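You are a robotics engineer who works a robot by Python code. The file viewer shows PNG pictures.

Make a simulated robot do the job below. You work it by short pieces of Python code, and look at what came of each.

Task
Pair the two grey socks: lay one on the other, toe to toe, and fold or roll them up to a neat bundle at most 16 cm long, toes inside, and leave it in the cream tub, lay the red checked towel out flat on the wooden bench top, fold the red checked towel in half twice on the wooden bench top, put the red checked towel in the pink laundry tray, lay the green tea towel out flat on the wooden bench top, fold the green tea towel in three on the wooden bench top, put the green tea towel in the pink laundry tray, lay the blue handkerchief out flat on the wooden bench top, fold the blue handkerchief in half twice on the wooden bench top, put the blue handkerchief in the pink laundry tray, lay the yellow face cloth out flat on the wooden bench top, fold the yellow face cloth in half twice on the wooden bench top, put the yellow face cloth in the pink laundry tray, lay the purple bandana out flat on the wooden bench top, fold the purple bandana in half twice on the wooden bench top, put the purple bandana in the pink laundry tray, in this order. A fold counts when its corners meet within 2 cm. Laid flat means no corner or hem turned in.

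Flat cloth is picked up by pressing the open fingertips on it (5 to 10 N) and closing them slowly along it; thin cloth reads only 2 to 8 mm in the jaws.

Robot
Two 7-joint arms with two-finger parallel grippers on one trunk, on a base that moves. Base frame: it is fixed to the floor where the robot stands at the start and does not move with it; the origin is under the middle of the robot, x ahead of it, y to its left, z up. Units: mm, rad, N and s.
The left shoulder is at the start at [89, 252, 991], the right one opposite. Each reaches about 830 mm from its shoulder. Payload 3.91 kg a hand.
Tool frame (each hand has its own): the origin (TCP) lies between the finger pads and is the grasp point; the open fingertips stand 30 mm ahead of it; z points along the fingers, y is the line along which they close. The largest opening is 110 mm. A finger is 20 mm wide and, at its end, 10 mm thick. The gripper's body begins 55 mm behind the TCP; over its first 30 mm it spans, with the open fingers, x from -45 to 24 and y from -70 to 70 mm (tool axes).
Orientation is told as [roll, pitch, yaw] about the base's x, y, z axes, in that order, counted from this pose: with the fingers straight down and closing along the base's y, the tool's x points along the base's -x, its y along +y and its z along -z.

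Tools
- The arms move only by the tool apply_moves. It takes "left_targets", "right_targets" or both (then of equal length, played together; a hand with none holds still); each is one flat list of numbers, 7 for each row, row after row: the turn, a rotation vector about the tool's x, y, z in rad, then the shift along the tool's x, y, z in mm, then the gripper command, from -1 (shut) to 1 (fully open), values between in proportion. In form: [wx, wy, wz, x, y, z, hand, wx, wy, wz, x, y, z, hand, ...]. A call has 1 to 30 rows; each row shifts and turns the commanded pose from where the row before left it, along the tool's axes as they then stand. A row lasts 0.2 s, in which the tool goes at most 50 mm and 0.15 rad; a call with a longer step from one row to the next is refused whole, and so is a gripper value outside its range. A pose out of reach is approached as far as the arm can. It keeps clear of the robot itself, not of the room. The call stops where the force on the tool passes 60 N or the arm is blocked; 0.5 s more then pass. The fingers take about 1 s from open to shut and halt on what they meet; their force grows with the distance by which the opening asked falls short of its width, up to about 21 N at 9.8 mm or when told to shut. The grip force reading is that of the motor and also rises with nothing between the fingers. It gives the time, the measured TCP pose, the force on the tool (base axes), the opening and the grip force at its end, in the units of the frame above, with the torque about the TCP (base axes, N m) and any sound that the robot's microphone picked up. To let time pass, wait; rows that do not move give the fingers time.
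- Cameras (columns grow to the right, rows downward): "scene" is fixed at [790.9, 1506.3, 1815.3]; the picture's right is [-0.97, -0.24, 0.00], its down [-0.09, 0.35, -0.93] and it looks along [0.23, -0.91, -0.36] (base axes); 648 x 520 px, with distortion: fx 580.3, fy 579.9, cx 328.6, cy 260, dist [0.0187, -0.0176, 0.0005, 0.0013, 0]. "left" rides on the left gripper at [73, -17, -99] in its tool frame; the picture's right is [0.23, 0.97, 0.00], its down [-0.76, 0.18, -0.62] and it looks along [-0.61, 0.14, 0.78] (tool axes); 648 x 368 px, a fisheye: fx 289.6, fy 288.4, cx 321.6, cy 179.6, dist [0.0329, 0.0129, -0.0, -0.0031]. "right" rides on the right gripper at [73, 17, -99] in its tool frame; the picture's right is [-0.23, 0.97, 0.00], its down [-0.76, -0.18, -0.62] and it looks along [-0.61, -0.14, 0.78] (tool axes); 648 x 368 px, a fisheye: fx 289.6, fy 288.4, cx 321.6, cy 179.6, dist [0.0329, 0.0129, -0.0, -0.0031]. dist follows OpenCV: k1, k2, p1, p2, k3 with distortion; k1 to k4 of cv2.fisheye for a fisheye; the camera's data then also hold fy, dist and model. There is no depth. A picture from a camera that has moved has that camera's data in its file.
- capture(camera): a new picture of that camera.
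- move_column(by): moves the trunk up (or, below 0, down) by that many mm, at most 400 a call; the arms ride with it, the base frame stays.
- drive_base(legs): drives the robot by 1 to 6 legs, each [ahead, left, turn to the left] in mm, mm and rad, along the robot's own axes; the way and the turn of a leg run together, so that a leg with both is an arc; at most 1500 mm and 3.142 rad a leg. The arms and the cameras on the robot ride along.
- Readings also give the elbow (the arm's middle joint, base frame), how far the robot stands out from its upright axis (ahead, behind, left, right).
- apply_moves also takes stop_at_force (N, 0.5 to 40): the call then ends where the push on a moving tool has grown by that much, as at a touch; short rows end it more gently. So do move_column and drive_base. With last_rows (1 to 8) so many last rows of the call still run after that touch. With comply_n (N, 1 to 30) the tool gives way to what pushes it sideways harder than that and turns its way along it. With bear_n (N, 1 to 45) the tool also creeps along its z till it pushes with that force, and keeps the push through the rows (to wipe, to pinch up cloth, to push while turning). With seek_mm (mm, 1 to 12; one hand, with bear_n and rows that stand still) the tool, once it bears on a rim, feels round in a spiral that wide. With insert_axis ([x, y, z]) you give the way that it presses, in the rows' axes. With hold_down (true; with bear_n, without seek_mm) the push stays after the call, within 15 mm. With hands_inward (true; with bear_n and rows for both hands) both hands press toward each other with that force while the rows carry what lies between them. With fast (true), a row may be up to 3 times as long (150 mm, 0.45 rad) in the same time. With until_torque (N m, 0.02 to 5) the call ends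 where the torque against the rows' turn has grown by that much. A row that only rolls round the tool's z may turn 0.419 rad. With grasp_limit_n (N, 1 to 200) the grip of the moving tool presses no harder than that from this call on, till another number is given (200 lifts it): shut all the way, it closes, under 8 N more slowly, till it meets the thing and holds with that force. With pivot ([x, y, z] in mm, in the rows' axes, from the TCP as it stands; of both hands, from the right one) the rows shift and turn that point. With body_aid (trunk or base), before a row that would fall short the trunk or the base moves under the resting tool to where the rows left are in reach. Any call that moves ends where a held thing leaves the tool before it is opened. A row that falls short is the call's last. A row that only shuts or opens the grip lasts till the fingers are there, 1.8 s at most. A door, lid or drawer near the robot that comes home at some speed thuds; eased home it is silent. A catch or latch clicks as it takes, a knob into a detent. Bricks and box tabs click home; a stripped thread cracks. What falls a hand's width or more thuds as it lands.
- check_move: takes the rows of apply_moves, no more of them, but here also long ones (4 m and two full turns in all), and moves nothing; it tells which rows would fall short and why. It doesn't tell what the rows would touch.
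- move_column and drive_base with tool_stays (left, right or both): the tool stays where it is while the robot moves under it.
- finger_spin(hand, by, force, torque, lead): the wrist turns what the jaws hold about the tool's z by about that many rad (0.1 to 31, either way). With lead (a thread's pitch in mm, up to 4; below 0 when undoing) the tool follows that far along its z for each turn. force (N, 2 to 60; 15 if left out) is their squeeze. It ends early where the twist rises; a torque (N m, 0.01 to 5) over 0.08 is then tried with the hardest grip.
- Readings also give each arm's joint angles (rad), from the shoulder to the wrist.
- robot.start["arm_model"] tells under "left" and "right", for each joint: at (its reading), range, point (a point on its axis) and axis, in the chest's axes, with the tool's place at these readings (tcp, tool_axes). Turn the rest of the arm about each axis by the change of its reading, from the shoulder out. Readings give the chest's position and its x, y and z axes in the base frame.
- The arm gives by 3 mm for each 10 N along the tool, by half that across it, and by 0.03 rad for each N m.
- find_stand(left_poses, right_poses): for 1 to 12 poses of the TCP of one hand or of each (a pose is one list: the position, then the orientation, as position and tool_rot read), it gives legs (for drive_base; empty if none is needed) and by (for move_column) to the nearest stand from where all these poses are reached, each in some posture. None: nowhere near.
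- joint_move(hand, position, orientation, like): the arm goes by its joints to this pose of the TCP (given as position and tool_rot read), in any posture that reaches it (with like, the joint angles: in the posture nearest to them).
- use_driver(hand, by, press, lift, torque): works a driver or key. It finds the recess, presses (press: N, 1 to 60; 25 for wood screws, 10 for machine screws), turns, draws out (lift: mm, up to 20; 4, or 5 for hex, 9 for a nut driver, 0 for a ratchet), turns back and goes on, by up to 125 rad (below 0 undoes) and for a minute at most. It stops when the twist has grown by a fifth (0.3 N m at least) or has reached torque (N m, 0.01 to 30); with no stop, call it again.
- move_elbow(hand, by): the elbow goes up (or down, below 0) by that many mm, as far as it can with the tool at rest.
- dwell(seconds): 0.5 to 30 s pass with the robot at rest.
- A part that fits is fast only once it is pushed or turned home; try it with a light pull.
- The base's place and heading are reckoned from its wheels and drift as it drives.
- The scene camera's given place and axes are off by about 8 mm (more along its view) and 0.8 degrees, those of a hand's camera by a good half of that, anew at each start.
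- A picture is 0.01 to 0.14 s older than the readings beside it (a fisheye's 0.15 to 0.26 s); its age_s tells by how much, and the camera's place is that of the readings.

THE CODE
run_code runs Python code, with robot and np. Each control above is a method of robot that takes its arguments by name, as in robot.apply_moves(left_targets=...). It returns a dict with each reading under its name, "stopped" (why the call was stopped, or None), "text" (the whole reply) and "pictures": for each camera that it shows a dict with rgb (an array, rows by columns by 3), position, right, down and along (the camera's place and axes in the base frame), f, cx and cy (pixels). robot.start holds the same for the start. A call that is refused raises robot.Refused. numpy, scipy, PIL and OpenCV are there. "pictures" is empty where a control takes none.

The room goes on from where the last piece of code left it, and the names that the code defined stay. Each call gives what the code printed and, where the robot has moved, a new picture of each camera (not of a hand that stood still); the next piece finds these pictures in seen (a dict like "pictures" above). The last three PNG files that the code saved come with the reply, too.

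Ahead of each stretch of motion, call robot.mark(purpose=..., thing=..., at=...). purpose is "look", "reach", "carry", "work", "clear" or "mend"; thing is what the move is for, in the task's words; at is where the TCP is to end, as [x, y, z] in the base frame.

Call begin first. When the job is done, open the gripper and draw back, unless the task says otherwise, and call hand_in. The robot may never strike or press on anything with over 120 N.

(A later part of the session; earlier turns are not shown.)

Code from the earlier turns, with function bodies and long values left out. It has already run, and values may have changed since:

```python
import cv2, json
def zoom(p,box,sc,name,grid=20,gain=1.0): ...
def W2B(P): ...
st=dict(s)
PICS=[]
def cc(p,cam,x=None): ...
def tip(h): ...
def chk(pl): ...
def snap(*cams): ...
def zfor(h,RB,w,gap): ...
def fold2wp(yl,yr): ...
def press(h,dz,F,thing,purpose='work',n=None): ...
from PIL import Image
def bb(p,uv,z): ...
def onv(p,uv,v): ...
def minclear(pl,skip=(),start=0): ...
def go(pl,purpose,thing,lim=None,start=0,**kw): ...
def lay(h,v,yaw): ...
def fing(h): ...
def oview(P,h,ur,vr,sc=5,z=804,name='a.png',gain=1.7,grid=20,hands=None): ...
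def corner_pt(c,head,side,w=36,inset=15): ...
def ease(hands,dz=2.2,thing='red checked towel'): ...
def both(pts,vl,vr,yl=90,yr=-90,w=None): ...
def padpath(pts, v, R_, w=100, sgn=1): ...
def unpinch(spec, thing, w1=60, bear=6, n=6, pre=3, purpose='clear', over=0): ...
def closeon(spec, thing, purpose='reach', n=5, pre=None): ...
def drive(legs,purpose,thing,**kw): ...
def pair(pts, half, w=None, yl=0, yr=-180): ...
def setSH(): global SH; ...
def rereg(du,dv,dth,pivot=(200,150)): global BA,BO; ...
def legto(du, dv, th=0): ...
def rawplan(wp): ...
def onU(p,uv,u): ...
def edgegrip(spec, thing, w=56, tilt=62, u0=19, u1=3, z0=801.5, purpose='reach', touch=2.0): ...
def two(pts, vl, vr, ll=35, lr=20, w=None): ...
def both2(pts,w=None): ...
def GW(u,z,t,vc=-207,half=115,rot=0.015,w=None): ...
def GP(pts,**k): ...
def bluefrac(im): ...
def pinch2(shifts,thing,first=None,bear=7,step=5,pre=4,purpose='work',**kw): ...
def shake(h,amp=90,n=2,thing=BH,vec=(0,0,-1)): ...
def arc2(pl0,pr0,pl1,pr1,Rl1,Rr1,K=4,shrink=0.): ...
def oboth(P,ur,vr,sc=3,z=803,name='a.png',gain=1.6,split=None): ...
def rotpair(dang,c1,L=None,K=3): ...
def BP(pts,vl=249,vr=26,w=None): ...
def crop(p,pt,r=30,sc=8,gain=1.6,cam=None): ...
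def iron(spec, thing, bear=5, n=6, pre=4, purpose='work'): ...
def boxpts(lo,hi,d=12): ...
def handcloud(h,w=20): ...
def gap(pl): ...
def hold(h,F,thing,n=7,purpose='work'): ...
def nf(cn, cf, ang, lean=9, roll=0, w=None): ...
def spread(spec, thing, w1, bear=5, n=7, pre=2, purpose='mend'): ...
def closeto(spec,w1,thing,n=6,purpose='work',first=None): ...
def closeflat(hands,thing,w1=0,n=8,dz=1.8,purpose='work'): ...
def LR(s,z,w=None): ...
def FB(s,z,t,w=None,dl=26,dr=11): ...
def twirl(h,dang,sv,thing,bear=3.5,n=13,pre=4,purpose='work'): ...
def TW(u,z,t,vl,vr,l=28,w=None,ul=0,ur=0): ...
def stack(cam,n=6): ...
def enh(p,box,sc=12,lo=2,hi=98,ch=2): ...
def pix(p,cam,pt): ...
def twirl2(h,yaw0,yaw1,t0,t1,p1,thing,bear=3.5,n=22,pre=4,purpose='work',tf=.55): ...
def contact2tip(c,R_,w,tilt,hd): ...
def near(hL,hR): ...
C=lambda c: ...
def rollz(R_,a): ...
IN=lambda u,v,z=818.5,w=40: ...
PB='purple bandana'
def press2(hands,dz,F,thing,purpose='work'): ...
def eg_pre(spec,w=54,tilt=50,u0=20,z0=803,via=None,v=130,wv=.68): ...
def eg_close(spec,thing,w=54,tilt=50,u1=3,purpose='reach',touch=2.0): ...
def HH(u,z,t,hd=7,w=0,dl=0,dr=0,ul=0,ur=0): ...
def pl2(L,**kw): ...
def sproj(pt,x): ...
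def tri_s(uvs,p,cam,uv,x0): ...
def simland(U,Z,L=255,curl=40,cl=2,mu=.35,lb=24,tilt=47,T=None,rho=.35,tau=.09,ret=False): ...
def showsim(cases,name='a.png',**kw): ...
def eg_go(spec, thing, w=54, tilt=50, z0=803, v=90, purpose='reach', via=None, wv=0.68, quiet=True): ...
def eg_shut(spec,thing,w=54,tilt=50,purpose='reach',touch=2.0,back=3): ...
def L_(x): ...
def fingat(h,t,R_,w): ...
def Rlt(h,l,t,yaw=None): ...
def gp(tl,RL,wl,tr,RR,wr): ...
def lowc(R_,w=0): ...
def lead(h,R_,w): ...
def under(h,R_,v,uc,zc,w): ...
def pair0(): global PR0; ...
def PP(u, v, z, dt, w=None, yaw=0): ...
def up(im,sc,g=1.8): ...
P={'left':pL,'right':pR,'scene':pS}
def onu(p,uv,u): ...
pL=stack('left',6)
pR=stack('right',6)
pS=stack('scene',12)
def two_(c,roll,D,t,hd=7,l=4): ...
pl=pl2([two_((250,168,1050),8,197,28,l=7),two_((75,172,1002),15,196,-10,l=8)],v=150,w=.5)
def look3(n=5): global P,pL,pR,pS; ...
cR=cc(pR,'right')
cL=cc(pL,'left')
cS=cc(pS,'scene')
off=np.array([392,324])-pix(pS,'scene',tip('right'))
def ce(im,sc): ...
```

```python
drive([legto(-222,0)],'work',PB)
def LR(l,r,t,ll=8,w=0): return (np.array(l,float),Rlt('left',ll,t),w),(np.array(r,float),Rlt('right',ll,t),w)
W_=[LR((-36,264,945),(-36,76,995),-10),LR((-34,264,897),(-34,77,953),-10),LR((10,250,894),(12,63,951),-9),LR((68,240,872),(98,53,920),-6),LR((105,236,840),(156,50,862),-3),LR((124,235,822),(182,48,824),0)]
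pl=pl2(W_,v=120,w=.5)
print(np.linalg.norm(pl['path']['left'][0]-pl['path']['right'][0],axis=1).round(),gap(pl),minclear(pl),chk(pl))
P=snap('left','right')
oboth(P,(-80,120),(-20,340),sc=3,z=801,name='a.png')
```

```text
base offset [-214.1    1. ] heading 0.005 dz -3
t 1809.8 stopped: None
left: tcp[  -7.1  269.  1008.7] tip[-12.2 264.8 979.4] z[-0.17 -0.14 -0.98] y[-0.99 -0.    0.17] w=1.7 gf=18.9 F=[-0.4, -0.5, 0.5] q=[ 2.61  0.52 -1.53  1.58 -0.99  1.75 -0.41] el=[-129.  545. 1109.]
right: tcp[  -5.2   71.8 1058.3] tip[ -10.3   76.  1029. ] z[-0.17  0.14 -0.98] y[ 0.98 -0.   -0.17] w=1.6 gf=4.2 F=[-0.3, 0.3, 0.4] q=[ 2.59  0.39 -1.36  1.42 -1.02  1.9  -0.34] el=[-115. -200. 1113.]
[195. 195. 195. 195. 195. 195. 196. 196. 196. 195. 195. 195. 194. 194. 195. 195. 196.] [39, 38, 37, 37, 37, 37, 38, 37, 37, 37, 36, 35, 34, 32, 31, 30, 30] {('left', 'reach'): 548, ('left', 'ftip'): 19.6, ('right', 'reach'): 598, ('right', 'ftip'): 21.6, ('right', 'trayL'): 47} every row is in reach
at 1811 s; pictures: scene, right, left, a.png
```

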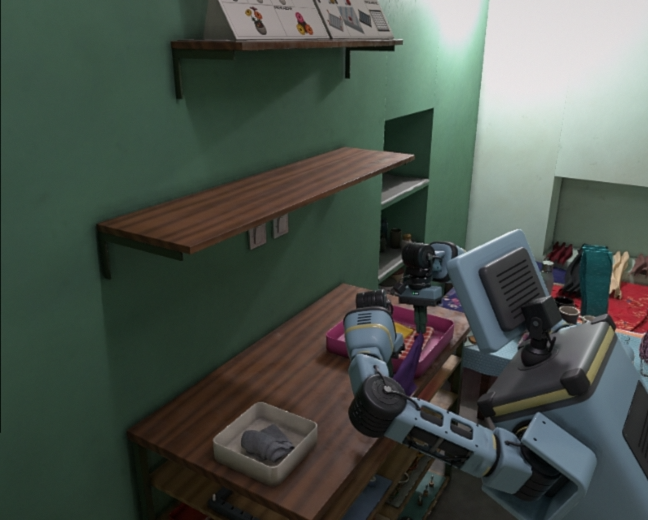

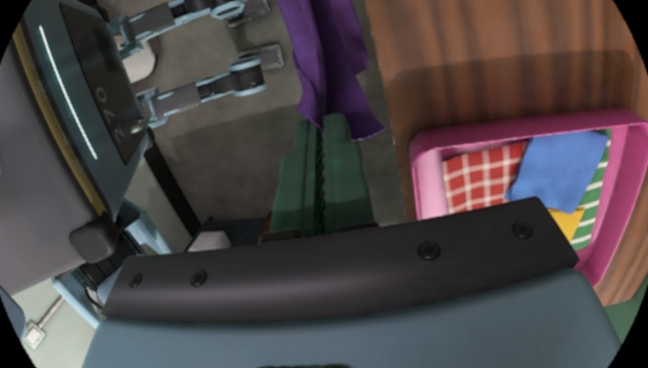

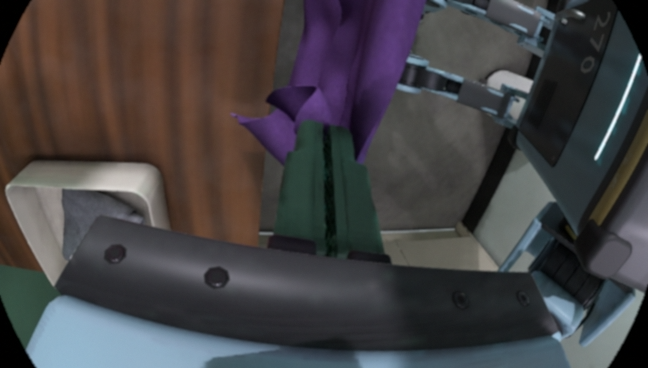

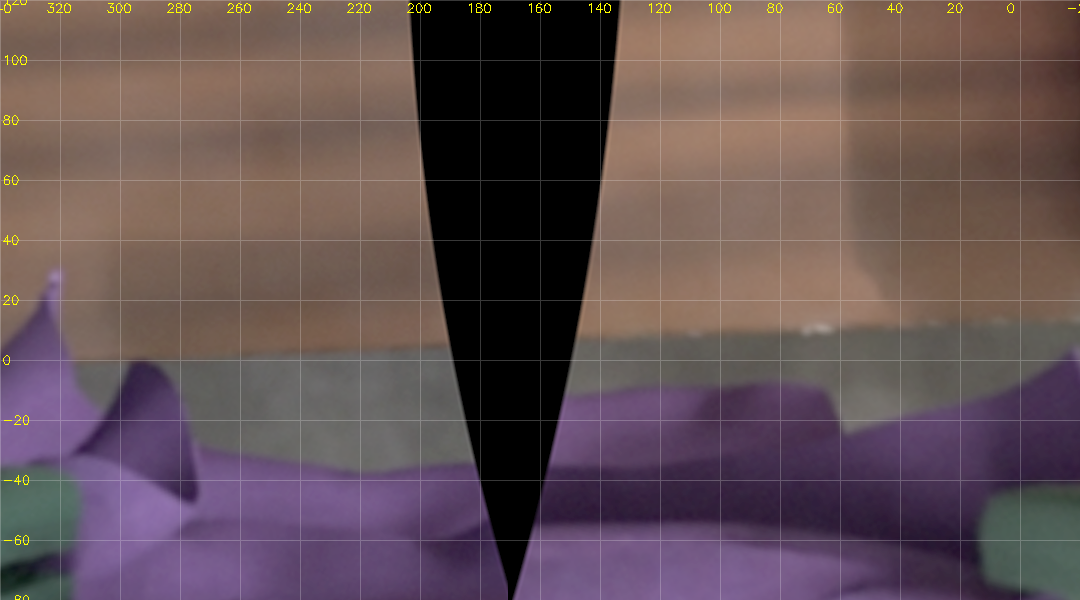

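```python
import time
time.sleep(.8)
look3(4)
Image.fromarray(ce(pR['rgb'][0:160,265:405],7)).save('a.png')
Image.fromarray(ce(pL['rgb'][0:175,215:435],6)).save('b.png')
Image.fromarray(ce(pS['rgb'][320:440,370:450],9)).save('c.png')
```

```text
at 1813 s; pictures: a.png, b.png, c.png
```

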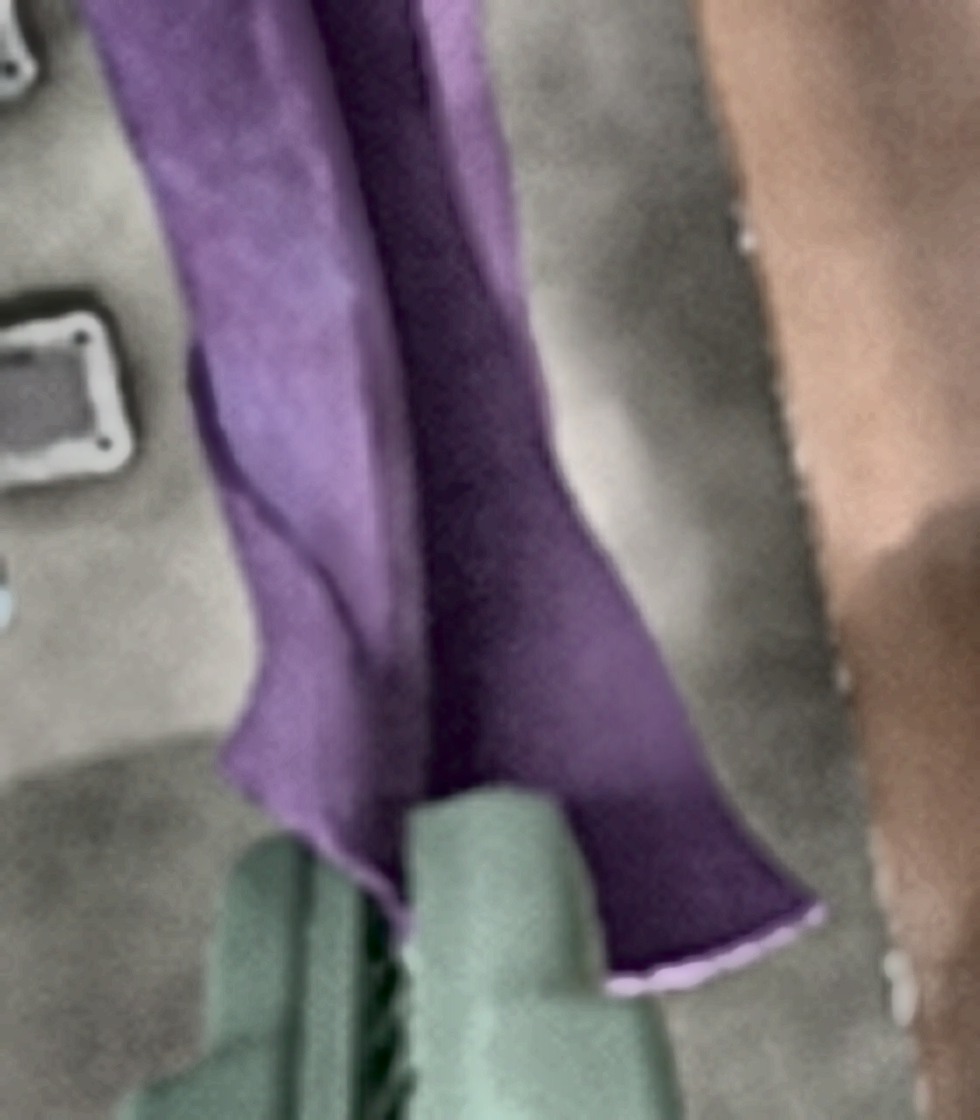

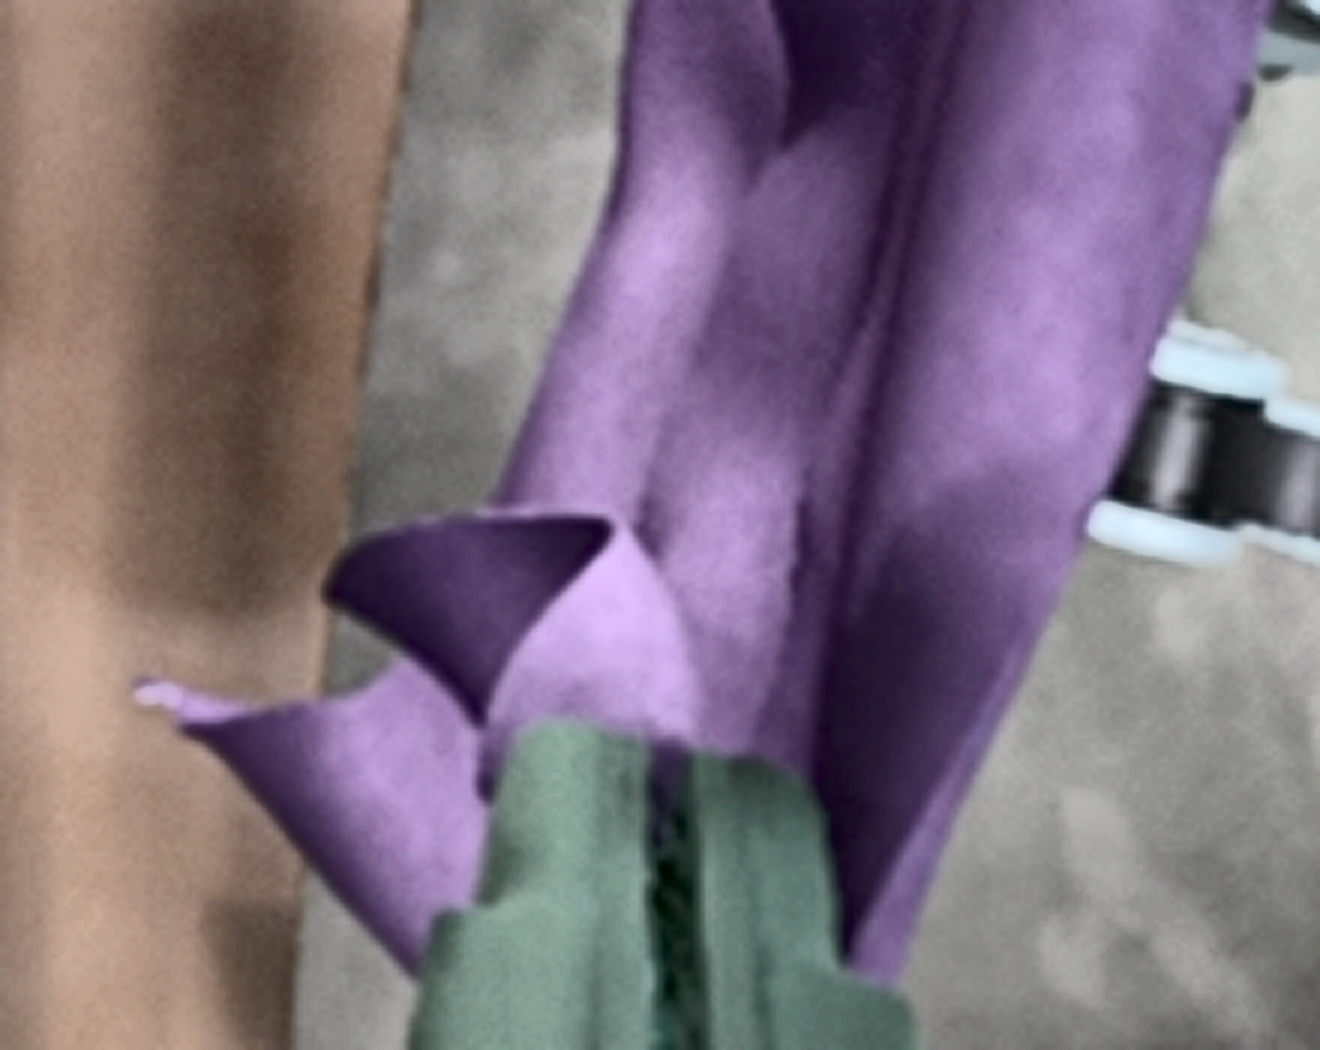

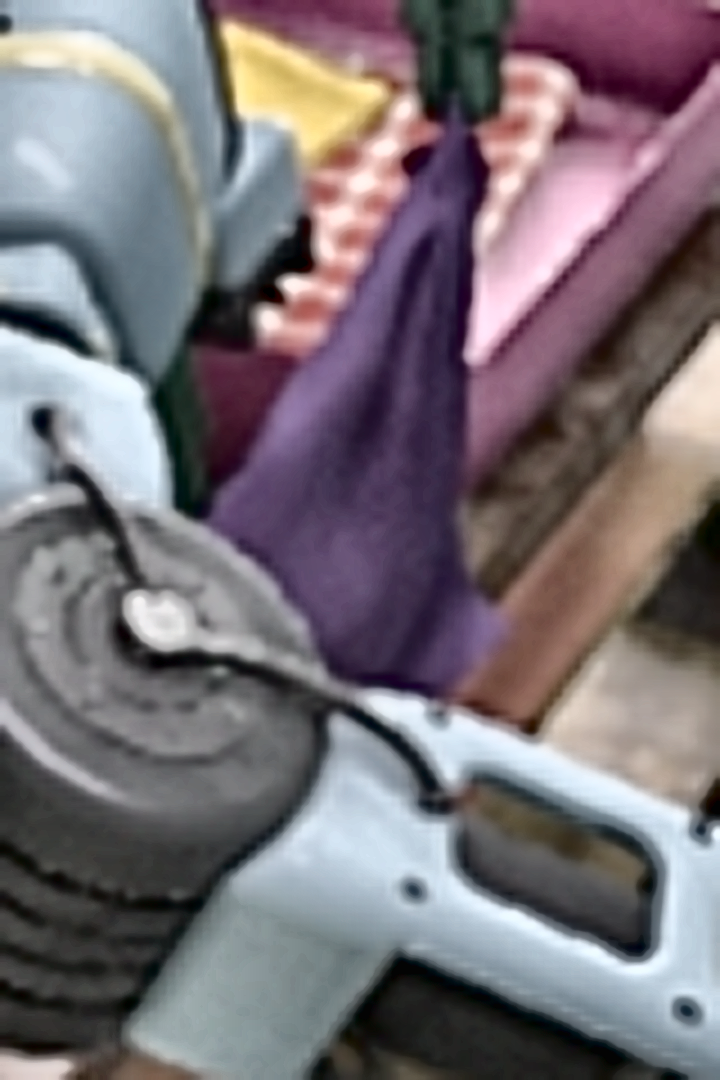

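```python
W_=[LR((-40,264,950),(-36,76,998),-10),LR((-40,264,897),(-32,77,953),-10),LR((6,250,894),(14,63,951),-9),LR((62,240,872),(100,53,920),-6),LR((96,236,842),(154,51,864),-3),LR((112,235,828),(176,50,832),0)]
pl=pl2(W_,v=120,w=.5)
print(np.linalg.norm(pl['path']['left'][0]-pl['path']['right'][0],axis=1).round())
go(pl,'work',PB)
look3(4)
oboth(P,(-60,260),(-20,360),sc=3,z=803,name='a.png')
Image.fromarray(np.vstack([up(pL['rgb'][:260],2,1.6),up(pR['rgb'][:260],2,1.6)])).save('b.png')
zoom(pS,(300,340,430,470),7,'c.png',gain=1.9,grid=10)
```

```text
[195. 194. 194. 195. 195. 196. 196. 196. 196. 197. 197. 196. 195. 195. 195. 196. 196.]
{'l.reach': 537, 'l.ftip': 25.6, 'r.reach': 593, 'r.ftip': 29.6, 'r.trayL': 55}
rows 17
t 1817.1 stopped: None
left: tcp[110.9 239.  855.9] tip[110.6 234.8 826.2] z[-0.01 -0.14 -0.99] y[-1.    0.    0.01] w=1.7 gf=19.2 F=[0.7, -2.4, 0.8] q=[ 2.38  0.36 -1.68  1.31 -1.31  1.46 -0.64] el=[ -91.  494. 1038.]
right: tcp[173.4  44.5 859.4] tip[173.3  48.7 829.7] z[-0.01  0.14 -0.99] y[ 1.  0. -0.] w=1.6 gf=4.0 F=[-0.3, 1.5, 0.8] q=[ 2.3   0.26 -1.55  0.94 -1.42  1.58 -0.88] el=[ -80. -152. 1020.]
at 1817 s; pictures: scene, right, left, a.png, b.png, c.png
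```

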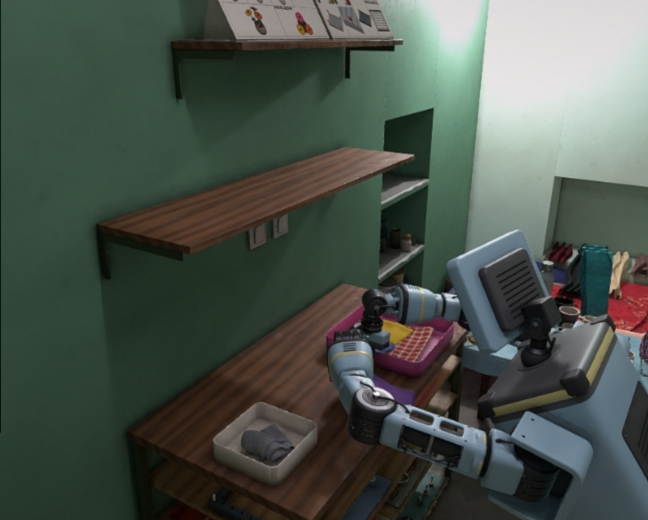

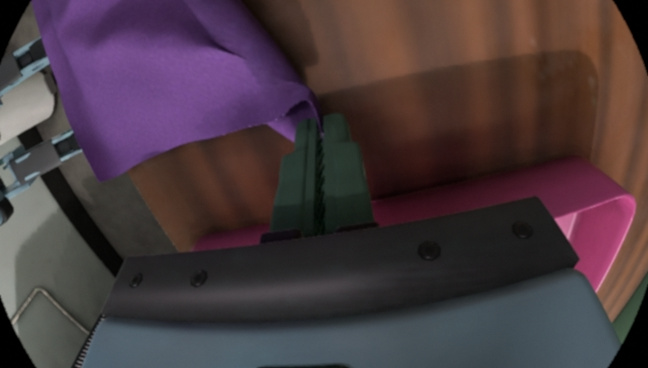

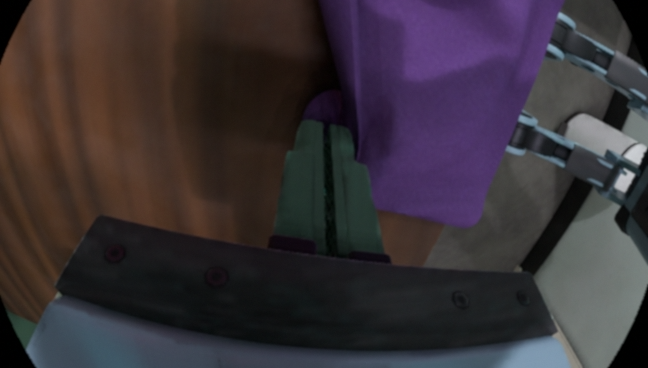

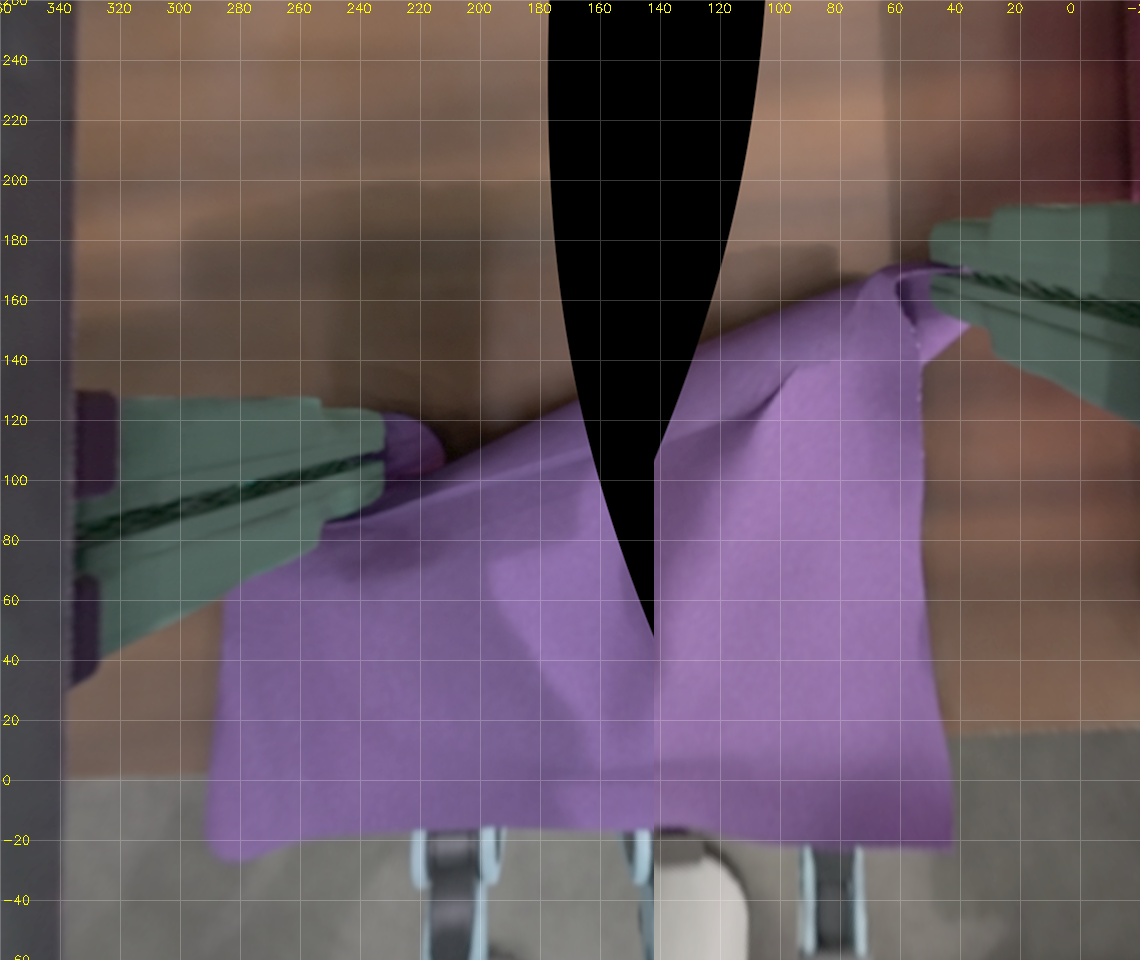

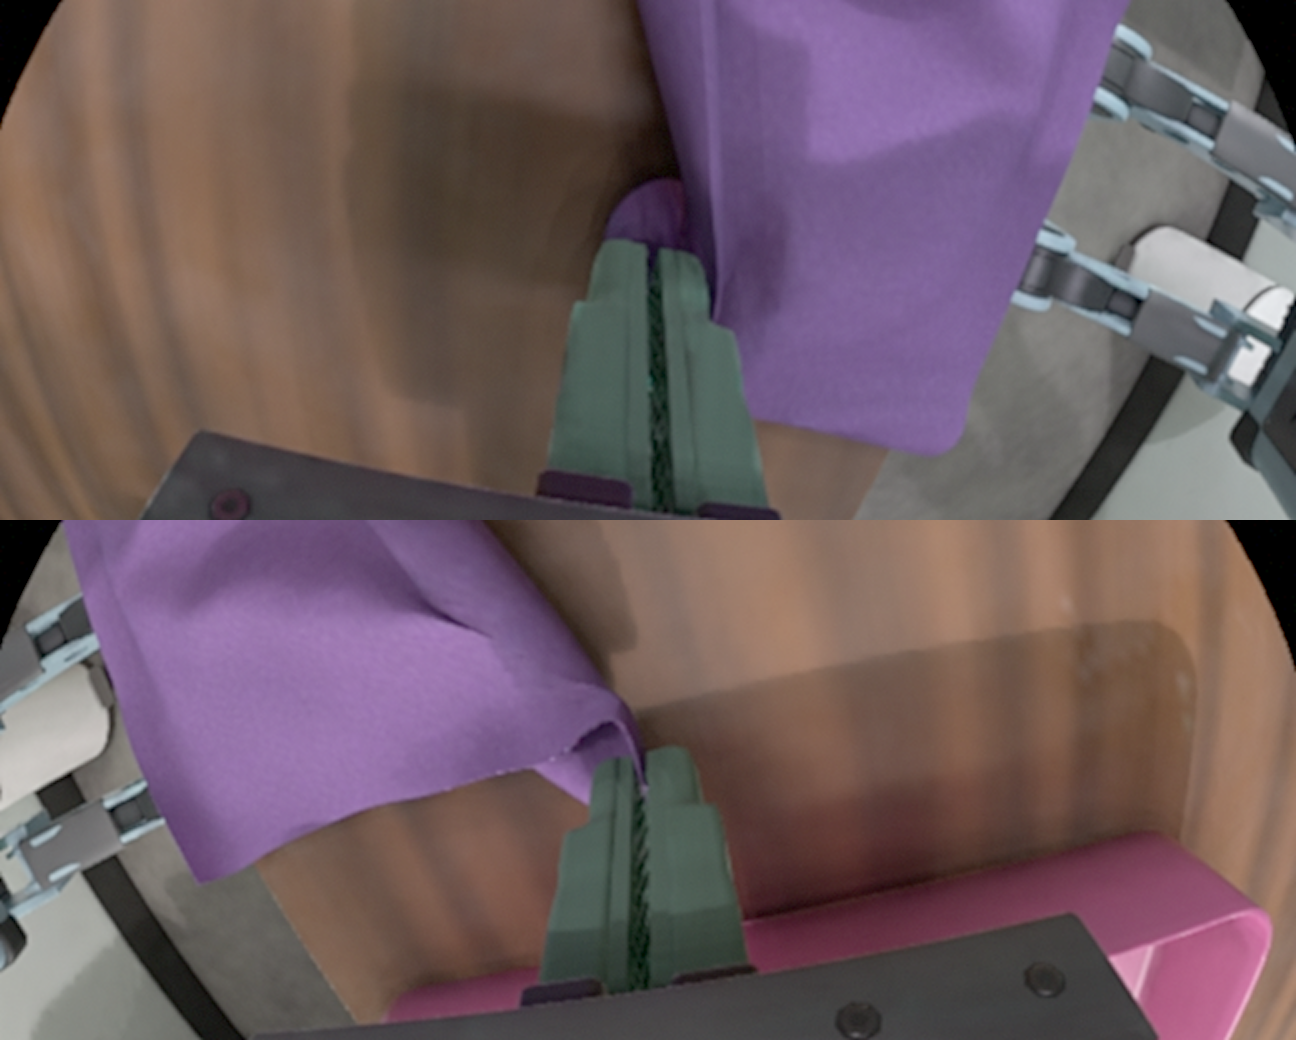

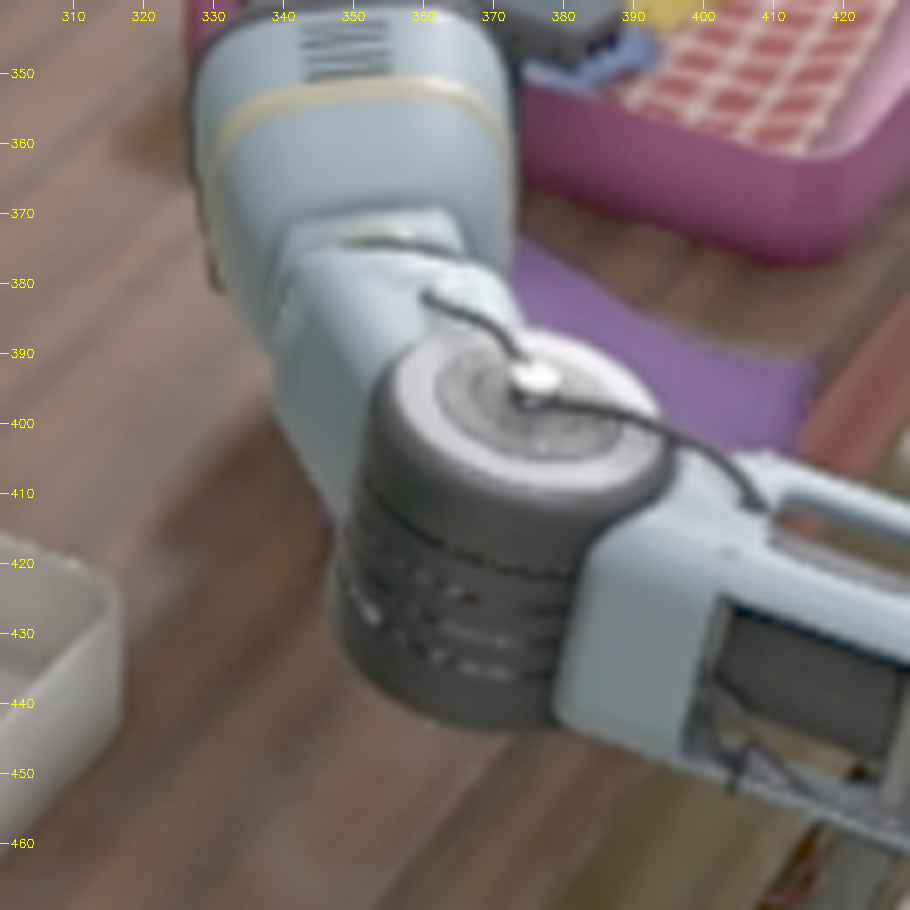

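```python
pL=stack('left',12);pR=stack('right',8)
Image.fromarray(up(pL['rgb'][150:250,350:520],7,1.6)).save('a.png')
Image.fromarray(ce(pL['rgb'][0:250,280:580],4)).save('b.png')
Image.fromarray(up(pR['rgb'][90:200,70:330],5,1.6)).save('c.png')
print(W2B(pL['position']).round())
```

```text
[130. 181. 966.]
at 1817 s; pictures: a.png, b.png, c.png
```

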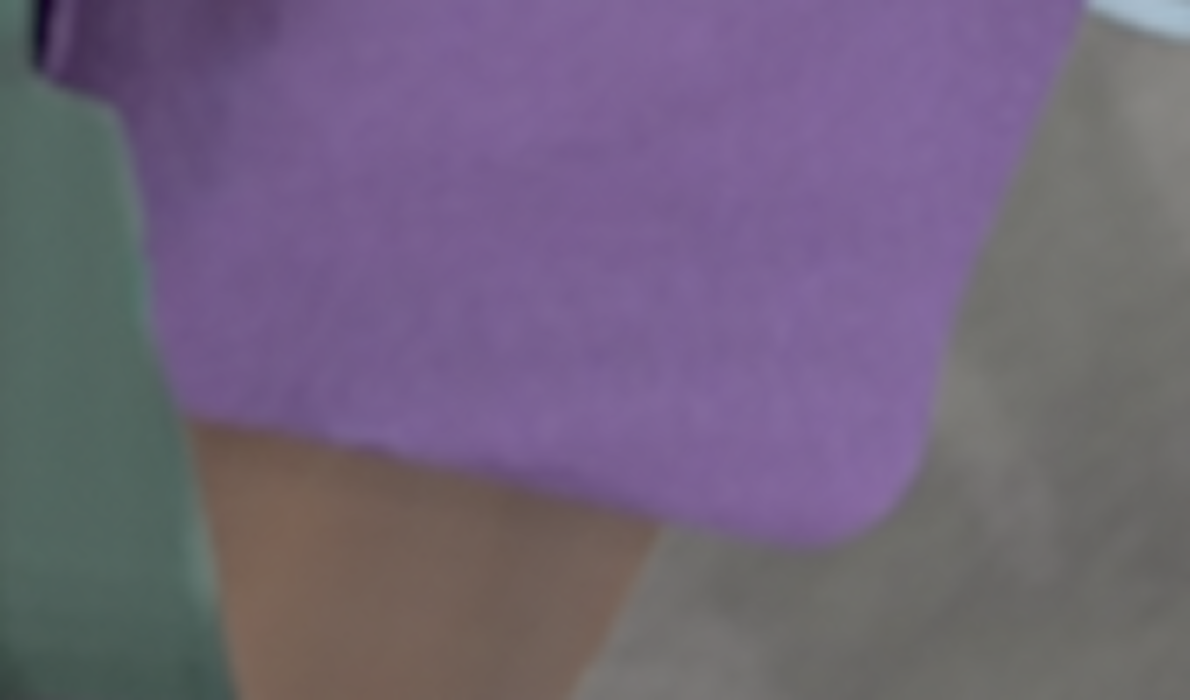

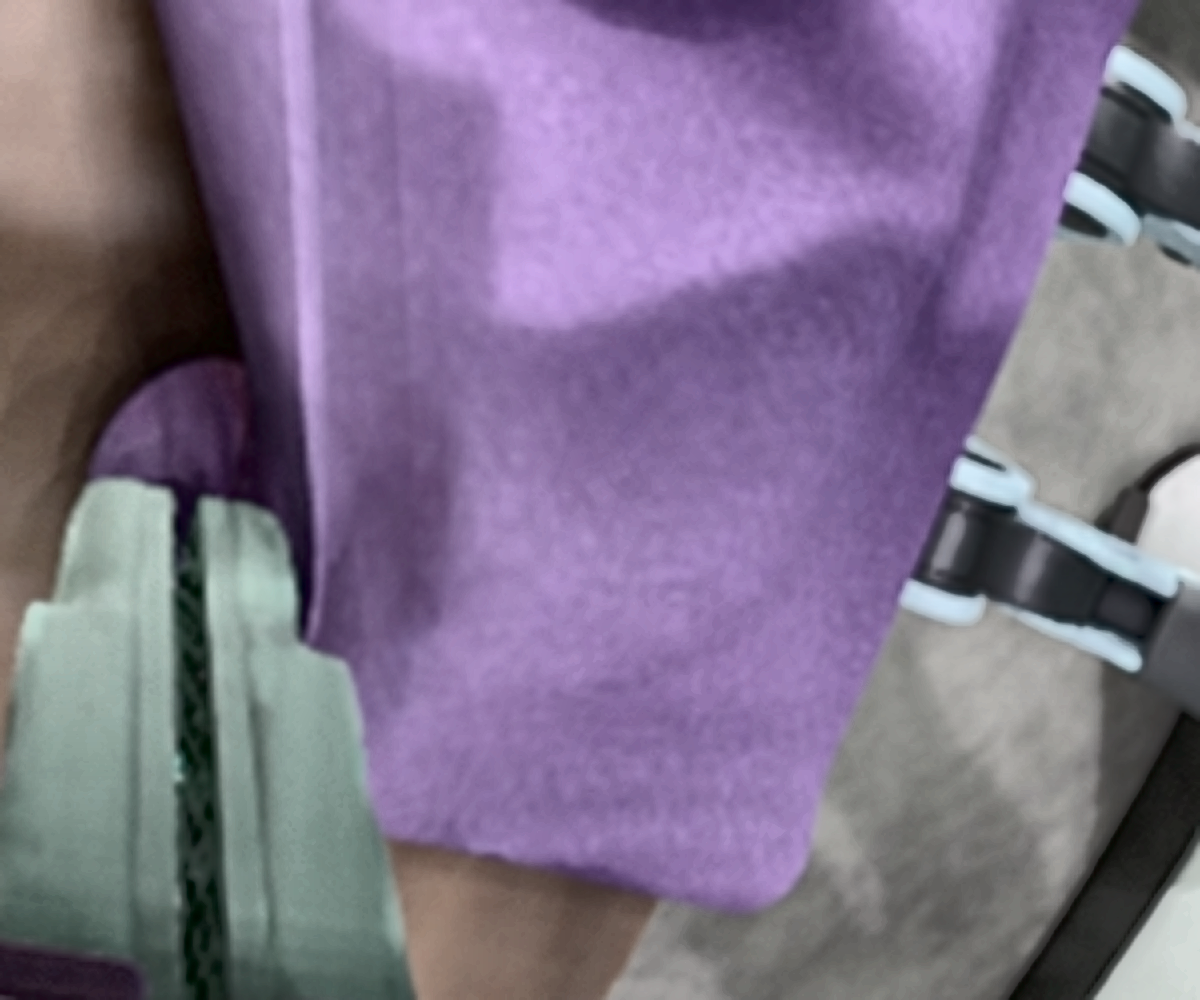

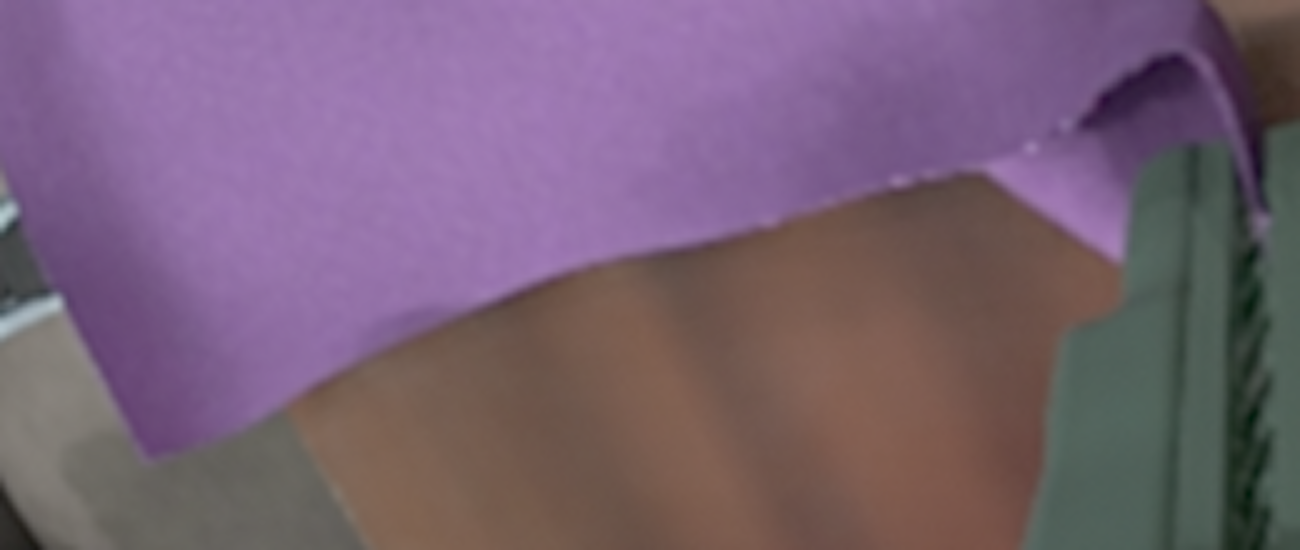

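```python
def LRy(l,r,t,yl,ll=8,w=0): return (np.array(l,float),Rlt('left',ll,t,yaw=yl),w),(np.array(r,float),Rlt('right',ll,t),w)
W_=[LRy((82,250,885),(125,66,925),-3,105),LRy((35,276,935),(50,89,985),-6,125),LRy((2,290,950),(2,102,1002),-6,140)]
pl=pl2(W_,v=130,w=.55)
print(np.linalg.norm(pl['path']['left'][0]-pl['path']['right'][0],axis=1).round(),gap(pl),minclear(pl),chk(pl))
print([(round(s['time_s']),s['left_width'],s['left_gripper_force'],s['right_width'],s['right_gripper_force']) for o,s in PICS[400:466:3]])
```

```text
[196. 195. 194. 194. 193. 193. 193. 194. 194. 195. 195. 195.] [30, 31, 33, 33, 32, 29, 32, 35, 39, 44, 49, 50] {('left', 'reach'): 537, ('left', 'ftip'): 27.7, ('right', 'reach'): 591, ('right', 'ftip'): 34.4, ('right', 'trayL'): 59} every row is in reach
[(1507, 50.2, 0.1, 40.1, 0.0), (1517, 50.2, 0.0, 46.0, 0.3), (1524, 20.5, 0.0, 30.5, 0.0), (1535, 0.0, 17.0, 0.0, 16.7), (1545, 0.0, 16.1, 2.8, 21.1), (1561, 0.0, 16.7, 0.2, 16.5), (1570, 0.0, 16.2, 0.2, 16.6), (1580, 1.7, 20.6, 1.9, 20.2), (1593, 54.1, 0.0, 54.4, 0.1), (1605, 1.8, 7.1, 1.7, 19.8), (1619, 95.8, 0.1, 45.9, 0.2), (1630, 2.6, 10.4, 13.4, 15.9), (1632, 2.4, 10.1, 29.7, 0.1), (1644, 2.6, 9.9, 2.4, 19.0), (1653, 0.2, 16.2, 0.0, 16.5), (1660, 0.2, 16.4, 0.0, 16.2), (1668, 0.2, 16.4, 0.0, 16.5), (1675, 96.4, 0.0, 44.4, 0.0), (1683, 95.7, 0.0, 44.4, 0.1), (1696, 0.3, 17.0, 0.0, 16.8), (1717, 27.8, 0.0, 28.2, 0.1), (1729, 3.1, 21.4, 3.5, 20.7)]
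at 1817 s; pictures: scene
```

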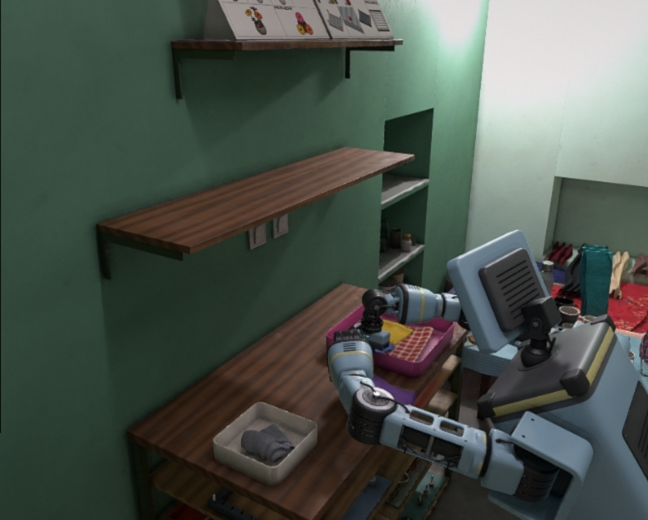

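```python
go(pl,'mend',PB)
time.sleep(.8)
look3(4)
Image.fromarray(np.vstack([up(pL['rgb'][:260,100:560],2.8,1.6),up(pR['rgb'][:200,100:560],2.8,1.6)])).save('b.png')
zoom(pS,(320,320,450,460),7,'c.png',gain=1.9,grid=10)
oview(P,'left',(-80,120),(160,400),sc=4,z=815,name='a.png')
```

```text
{'l.reach': 537, 'l.ftip': 27.7, 'r.reach': 591, 'r.ftip': 34.4, 'r.trayL': 59}
rows 12
t 1820.3 stopped: None
left: tcp[  5.5 292.8 978.8] tip[  2.5 288.7 949.2] z[-0.1  -0.14 -0.99] y[-0.62 -0.76  0.17] w=1.7 gf=19.3 F=[-0.6, 0.1, -0.2] q=[ 2.65  0.61 -1.66  1.66 -1.04  1.64  0.39] el=[-148.  571. 1113.]
right: tcp[   6.2   98.2 1033.4] tip[   3.3  102.3 1003.8] z[-0.1   0.14 -0.99] y[ 1.  -0.  -0.1] w=1.6 gf=4.8 F=[0.3, -0.3, 0.3] q=[ 2.55  0.34 -1.36  1.44 -1.13  1.83 -0.32] el=[-106. -183. 1101.]
at 1822 s; pictures: scene, right, left, b.png, c.png, a.png
```

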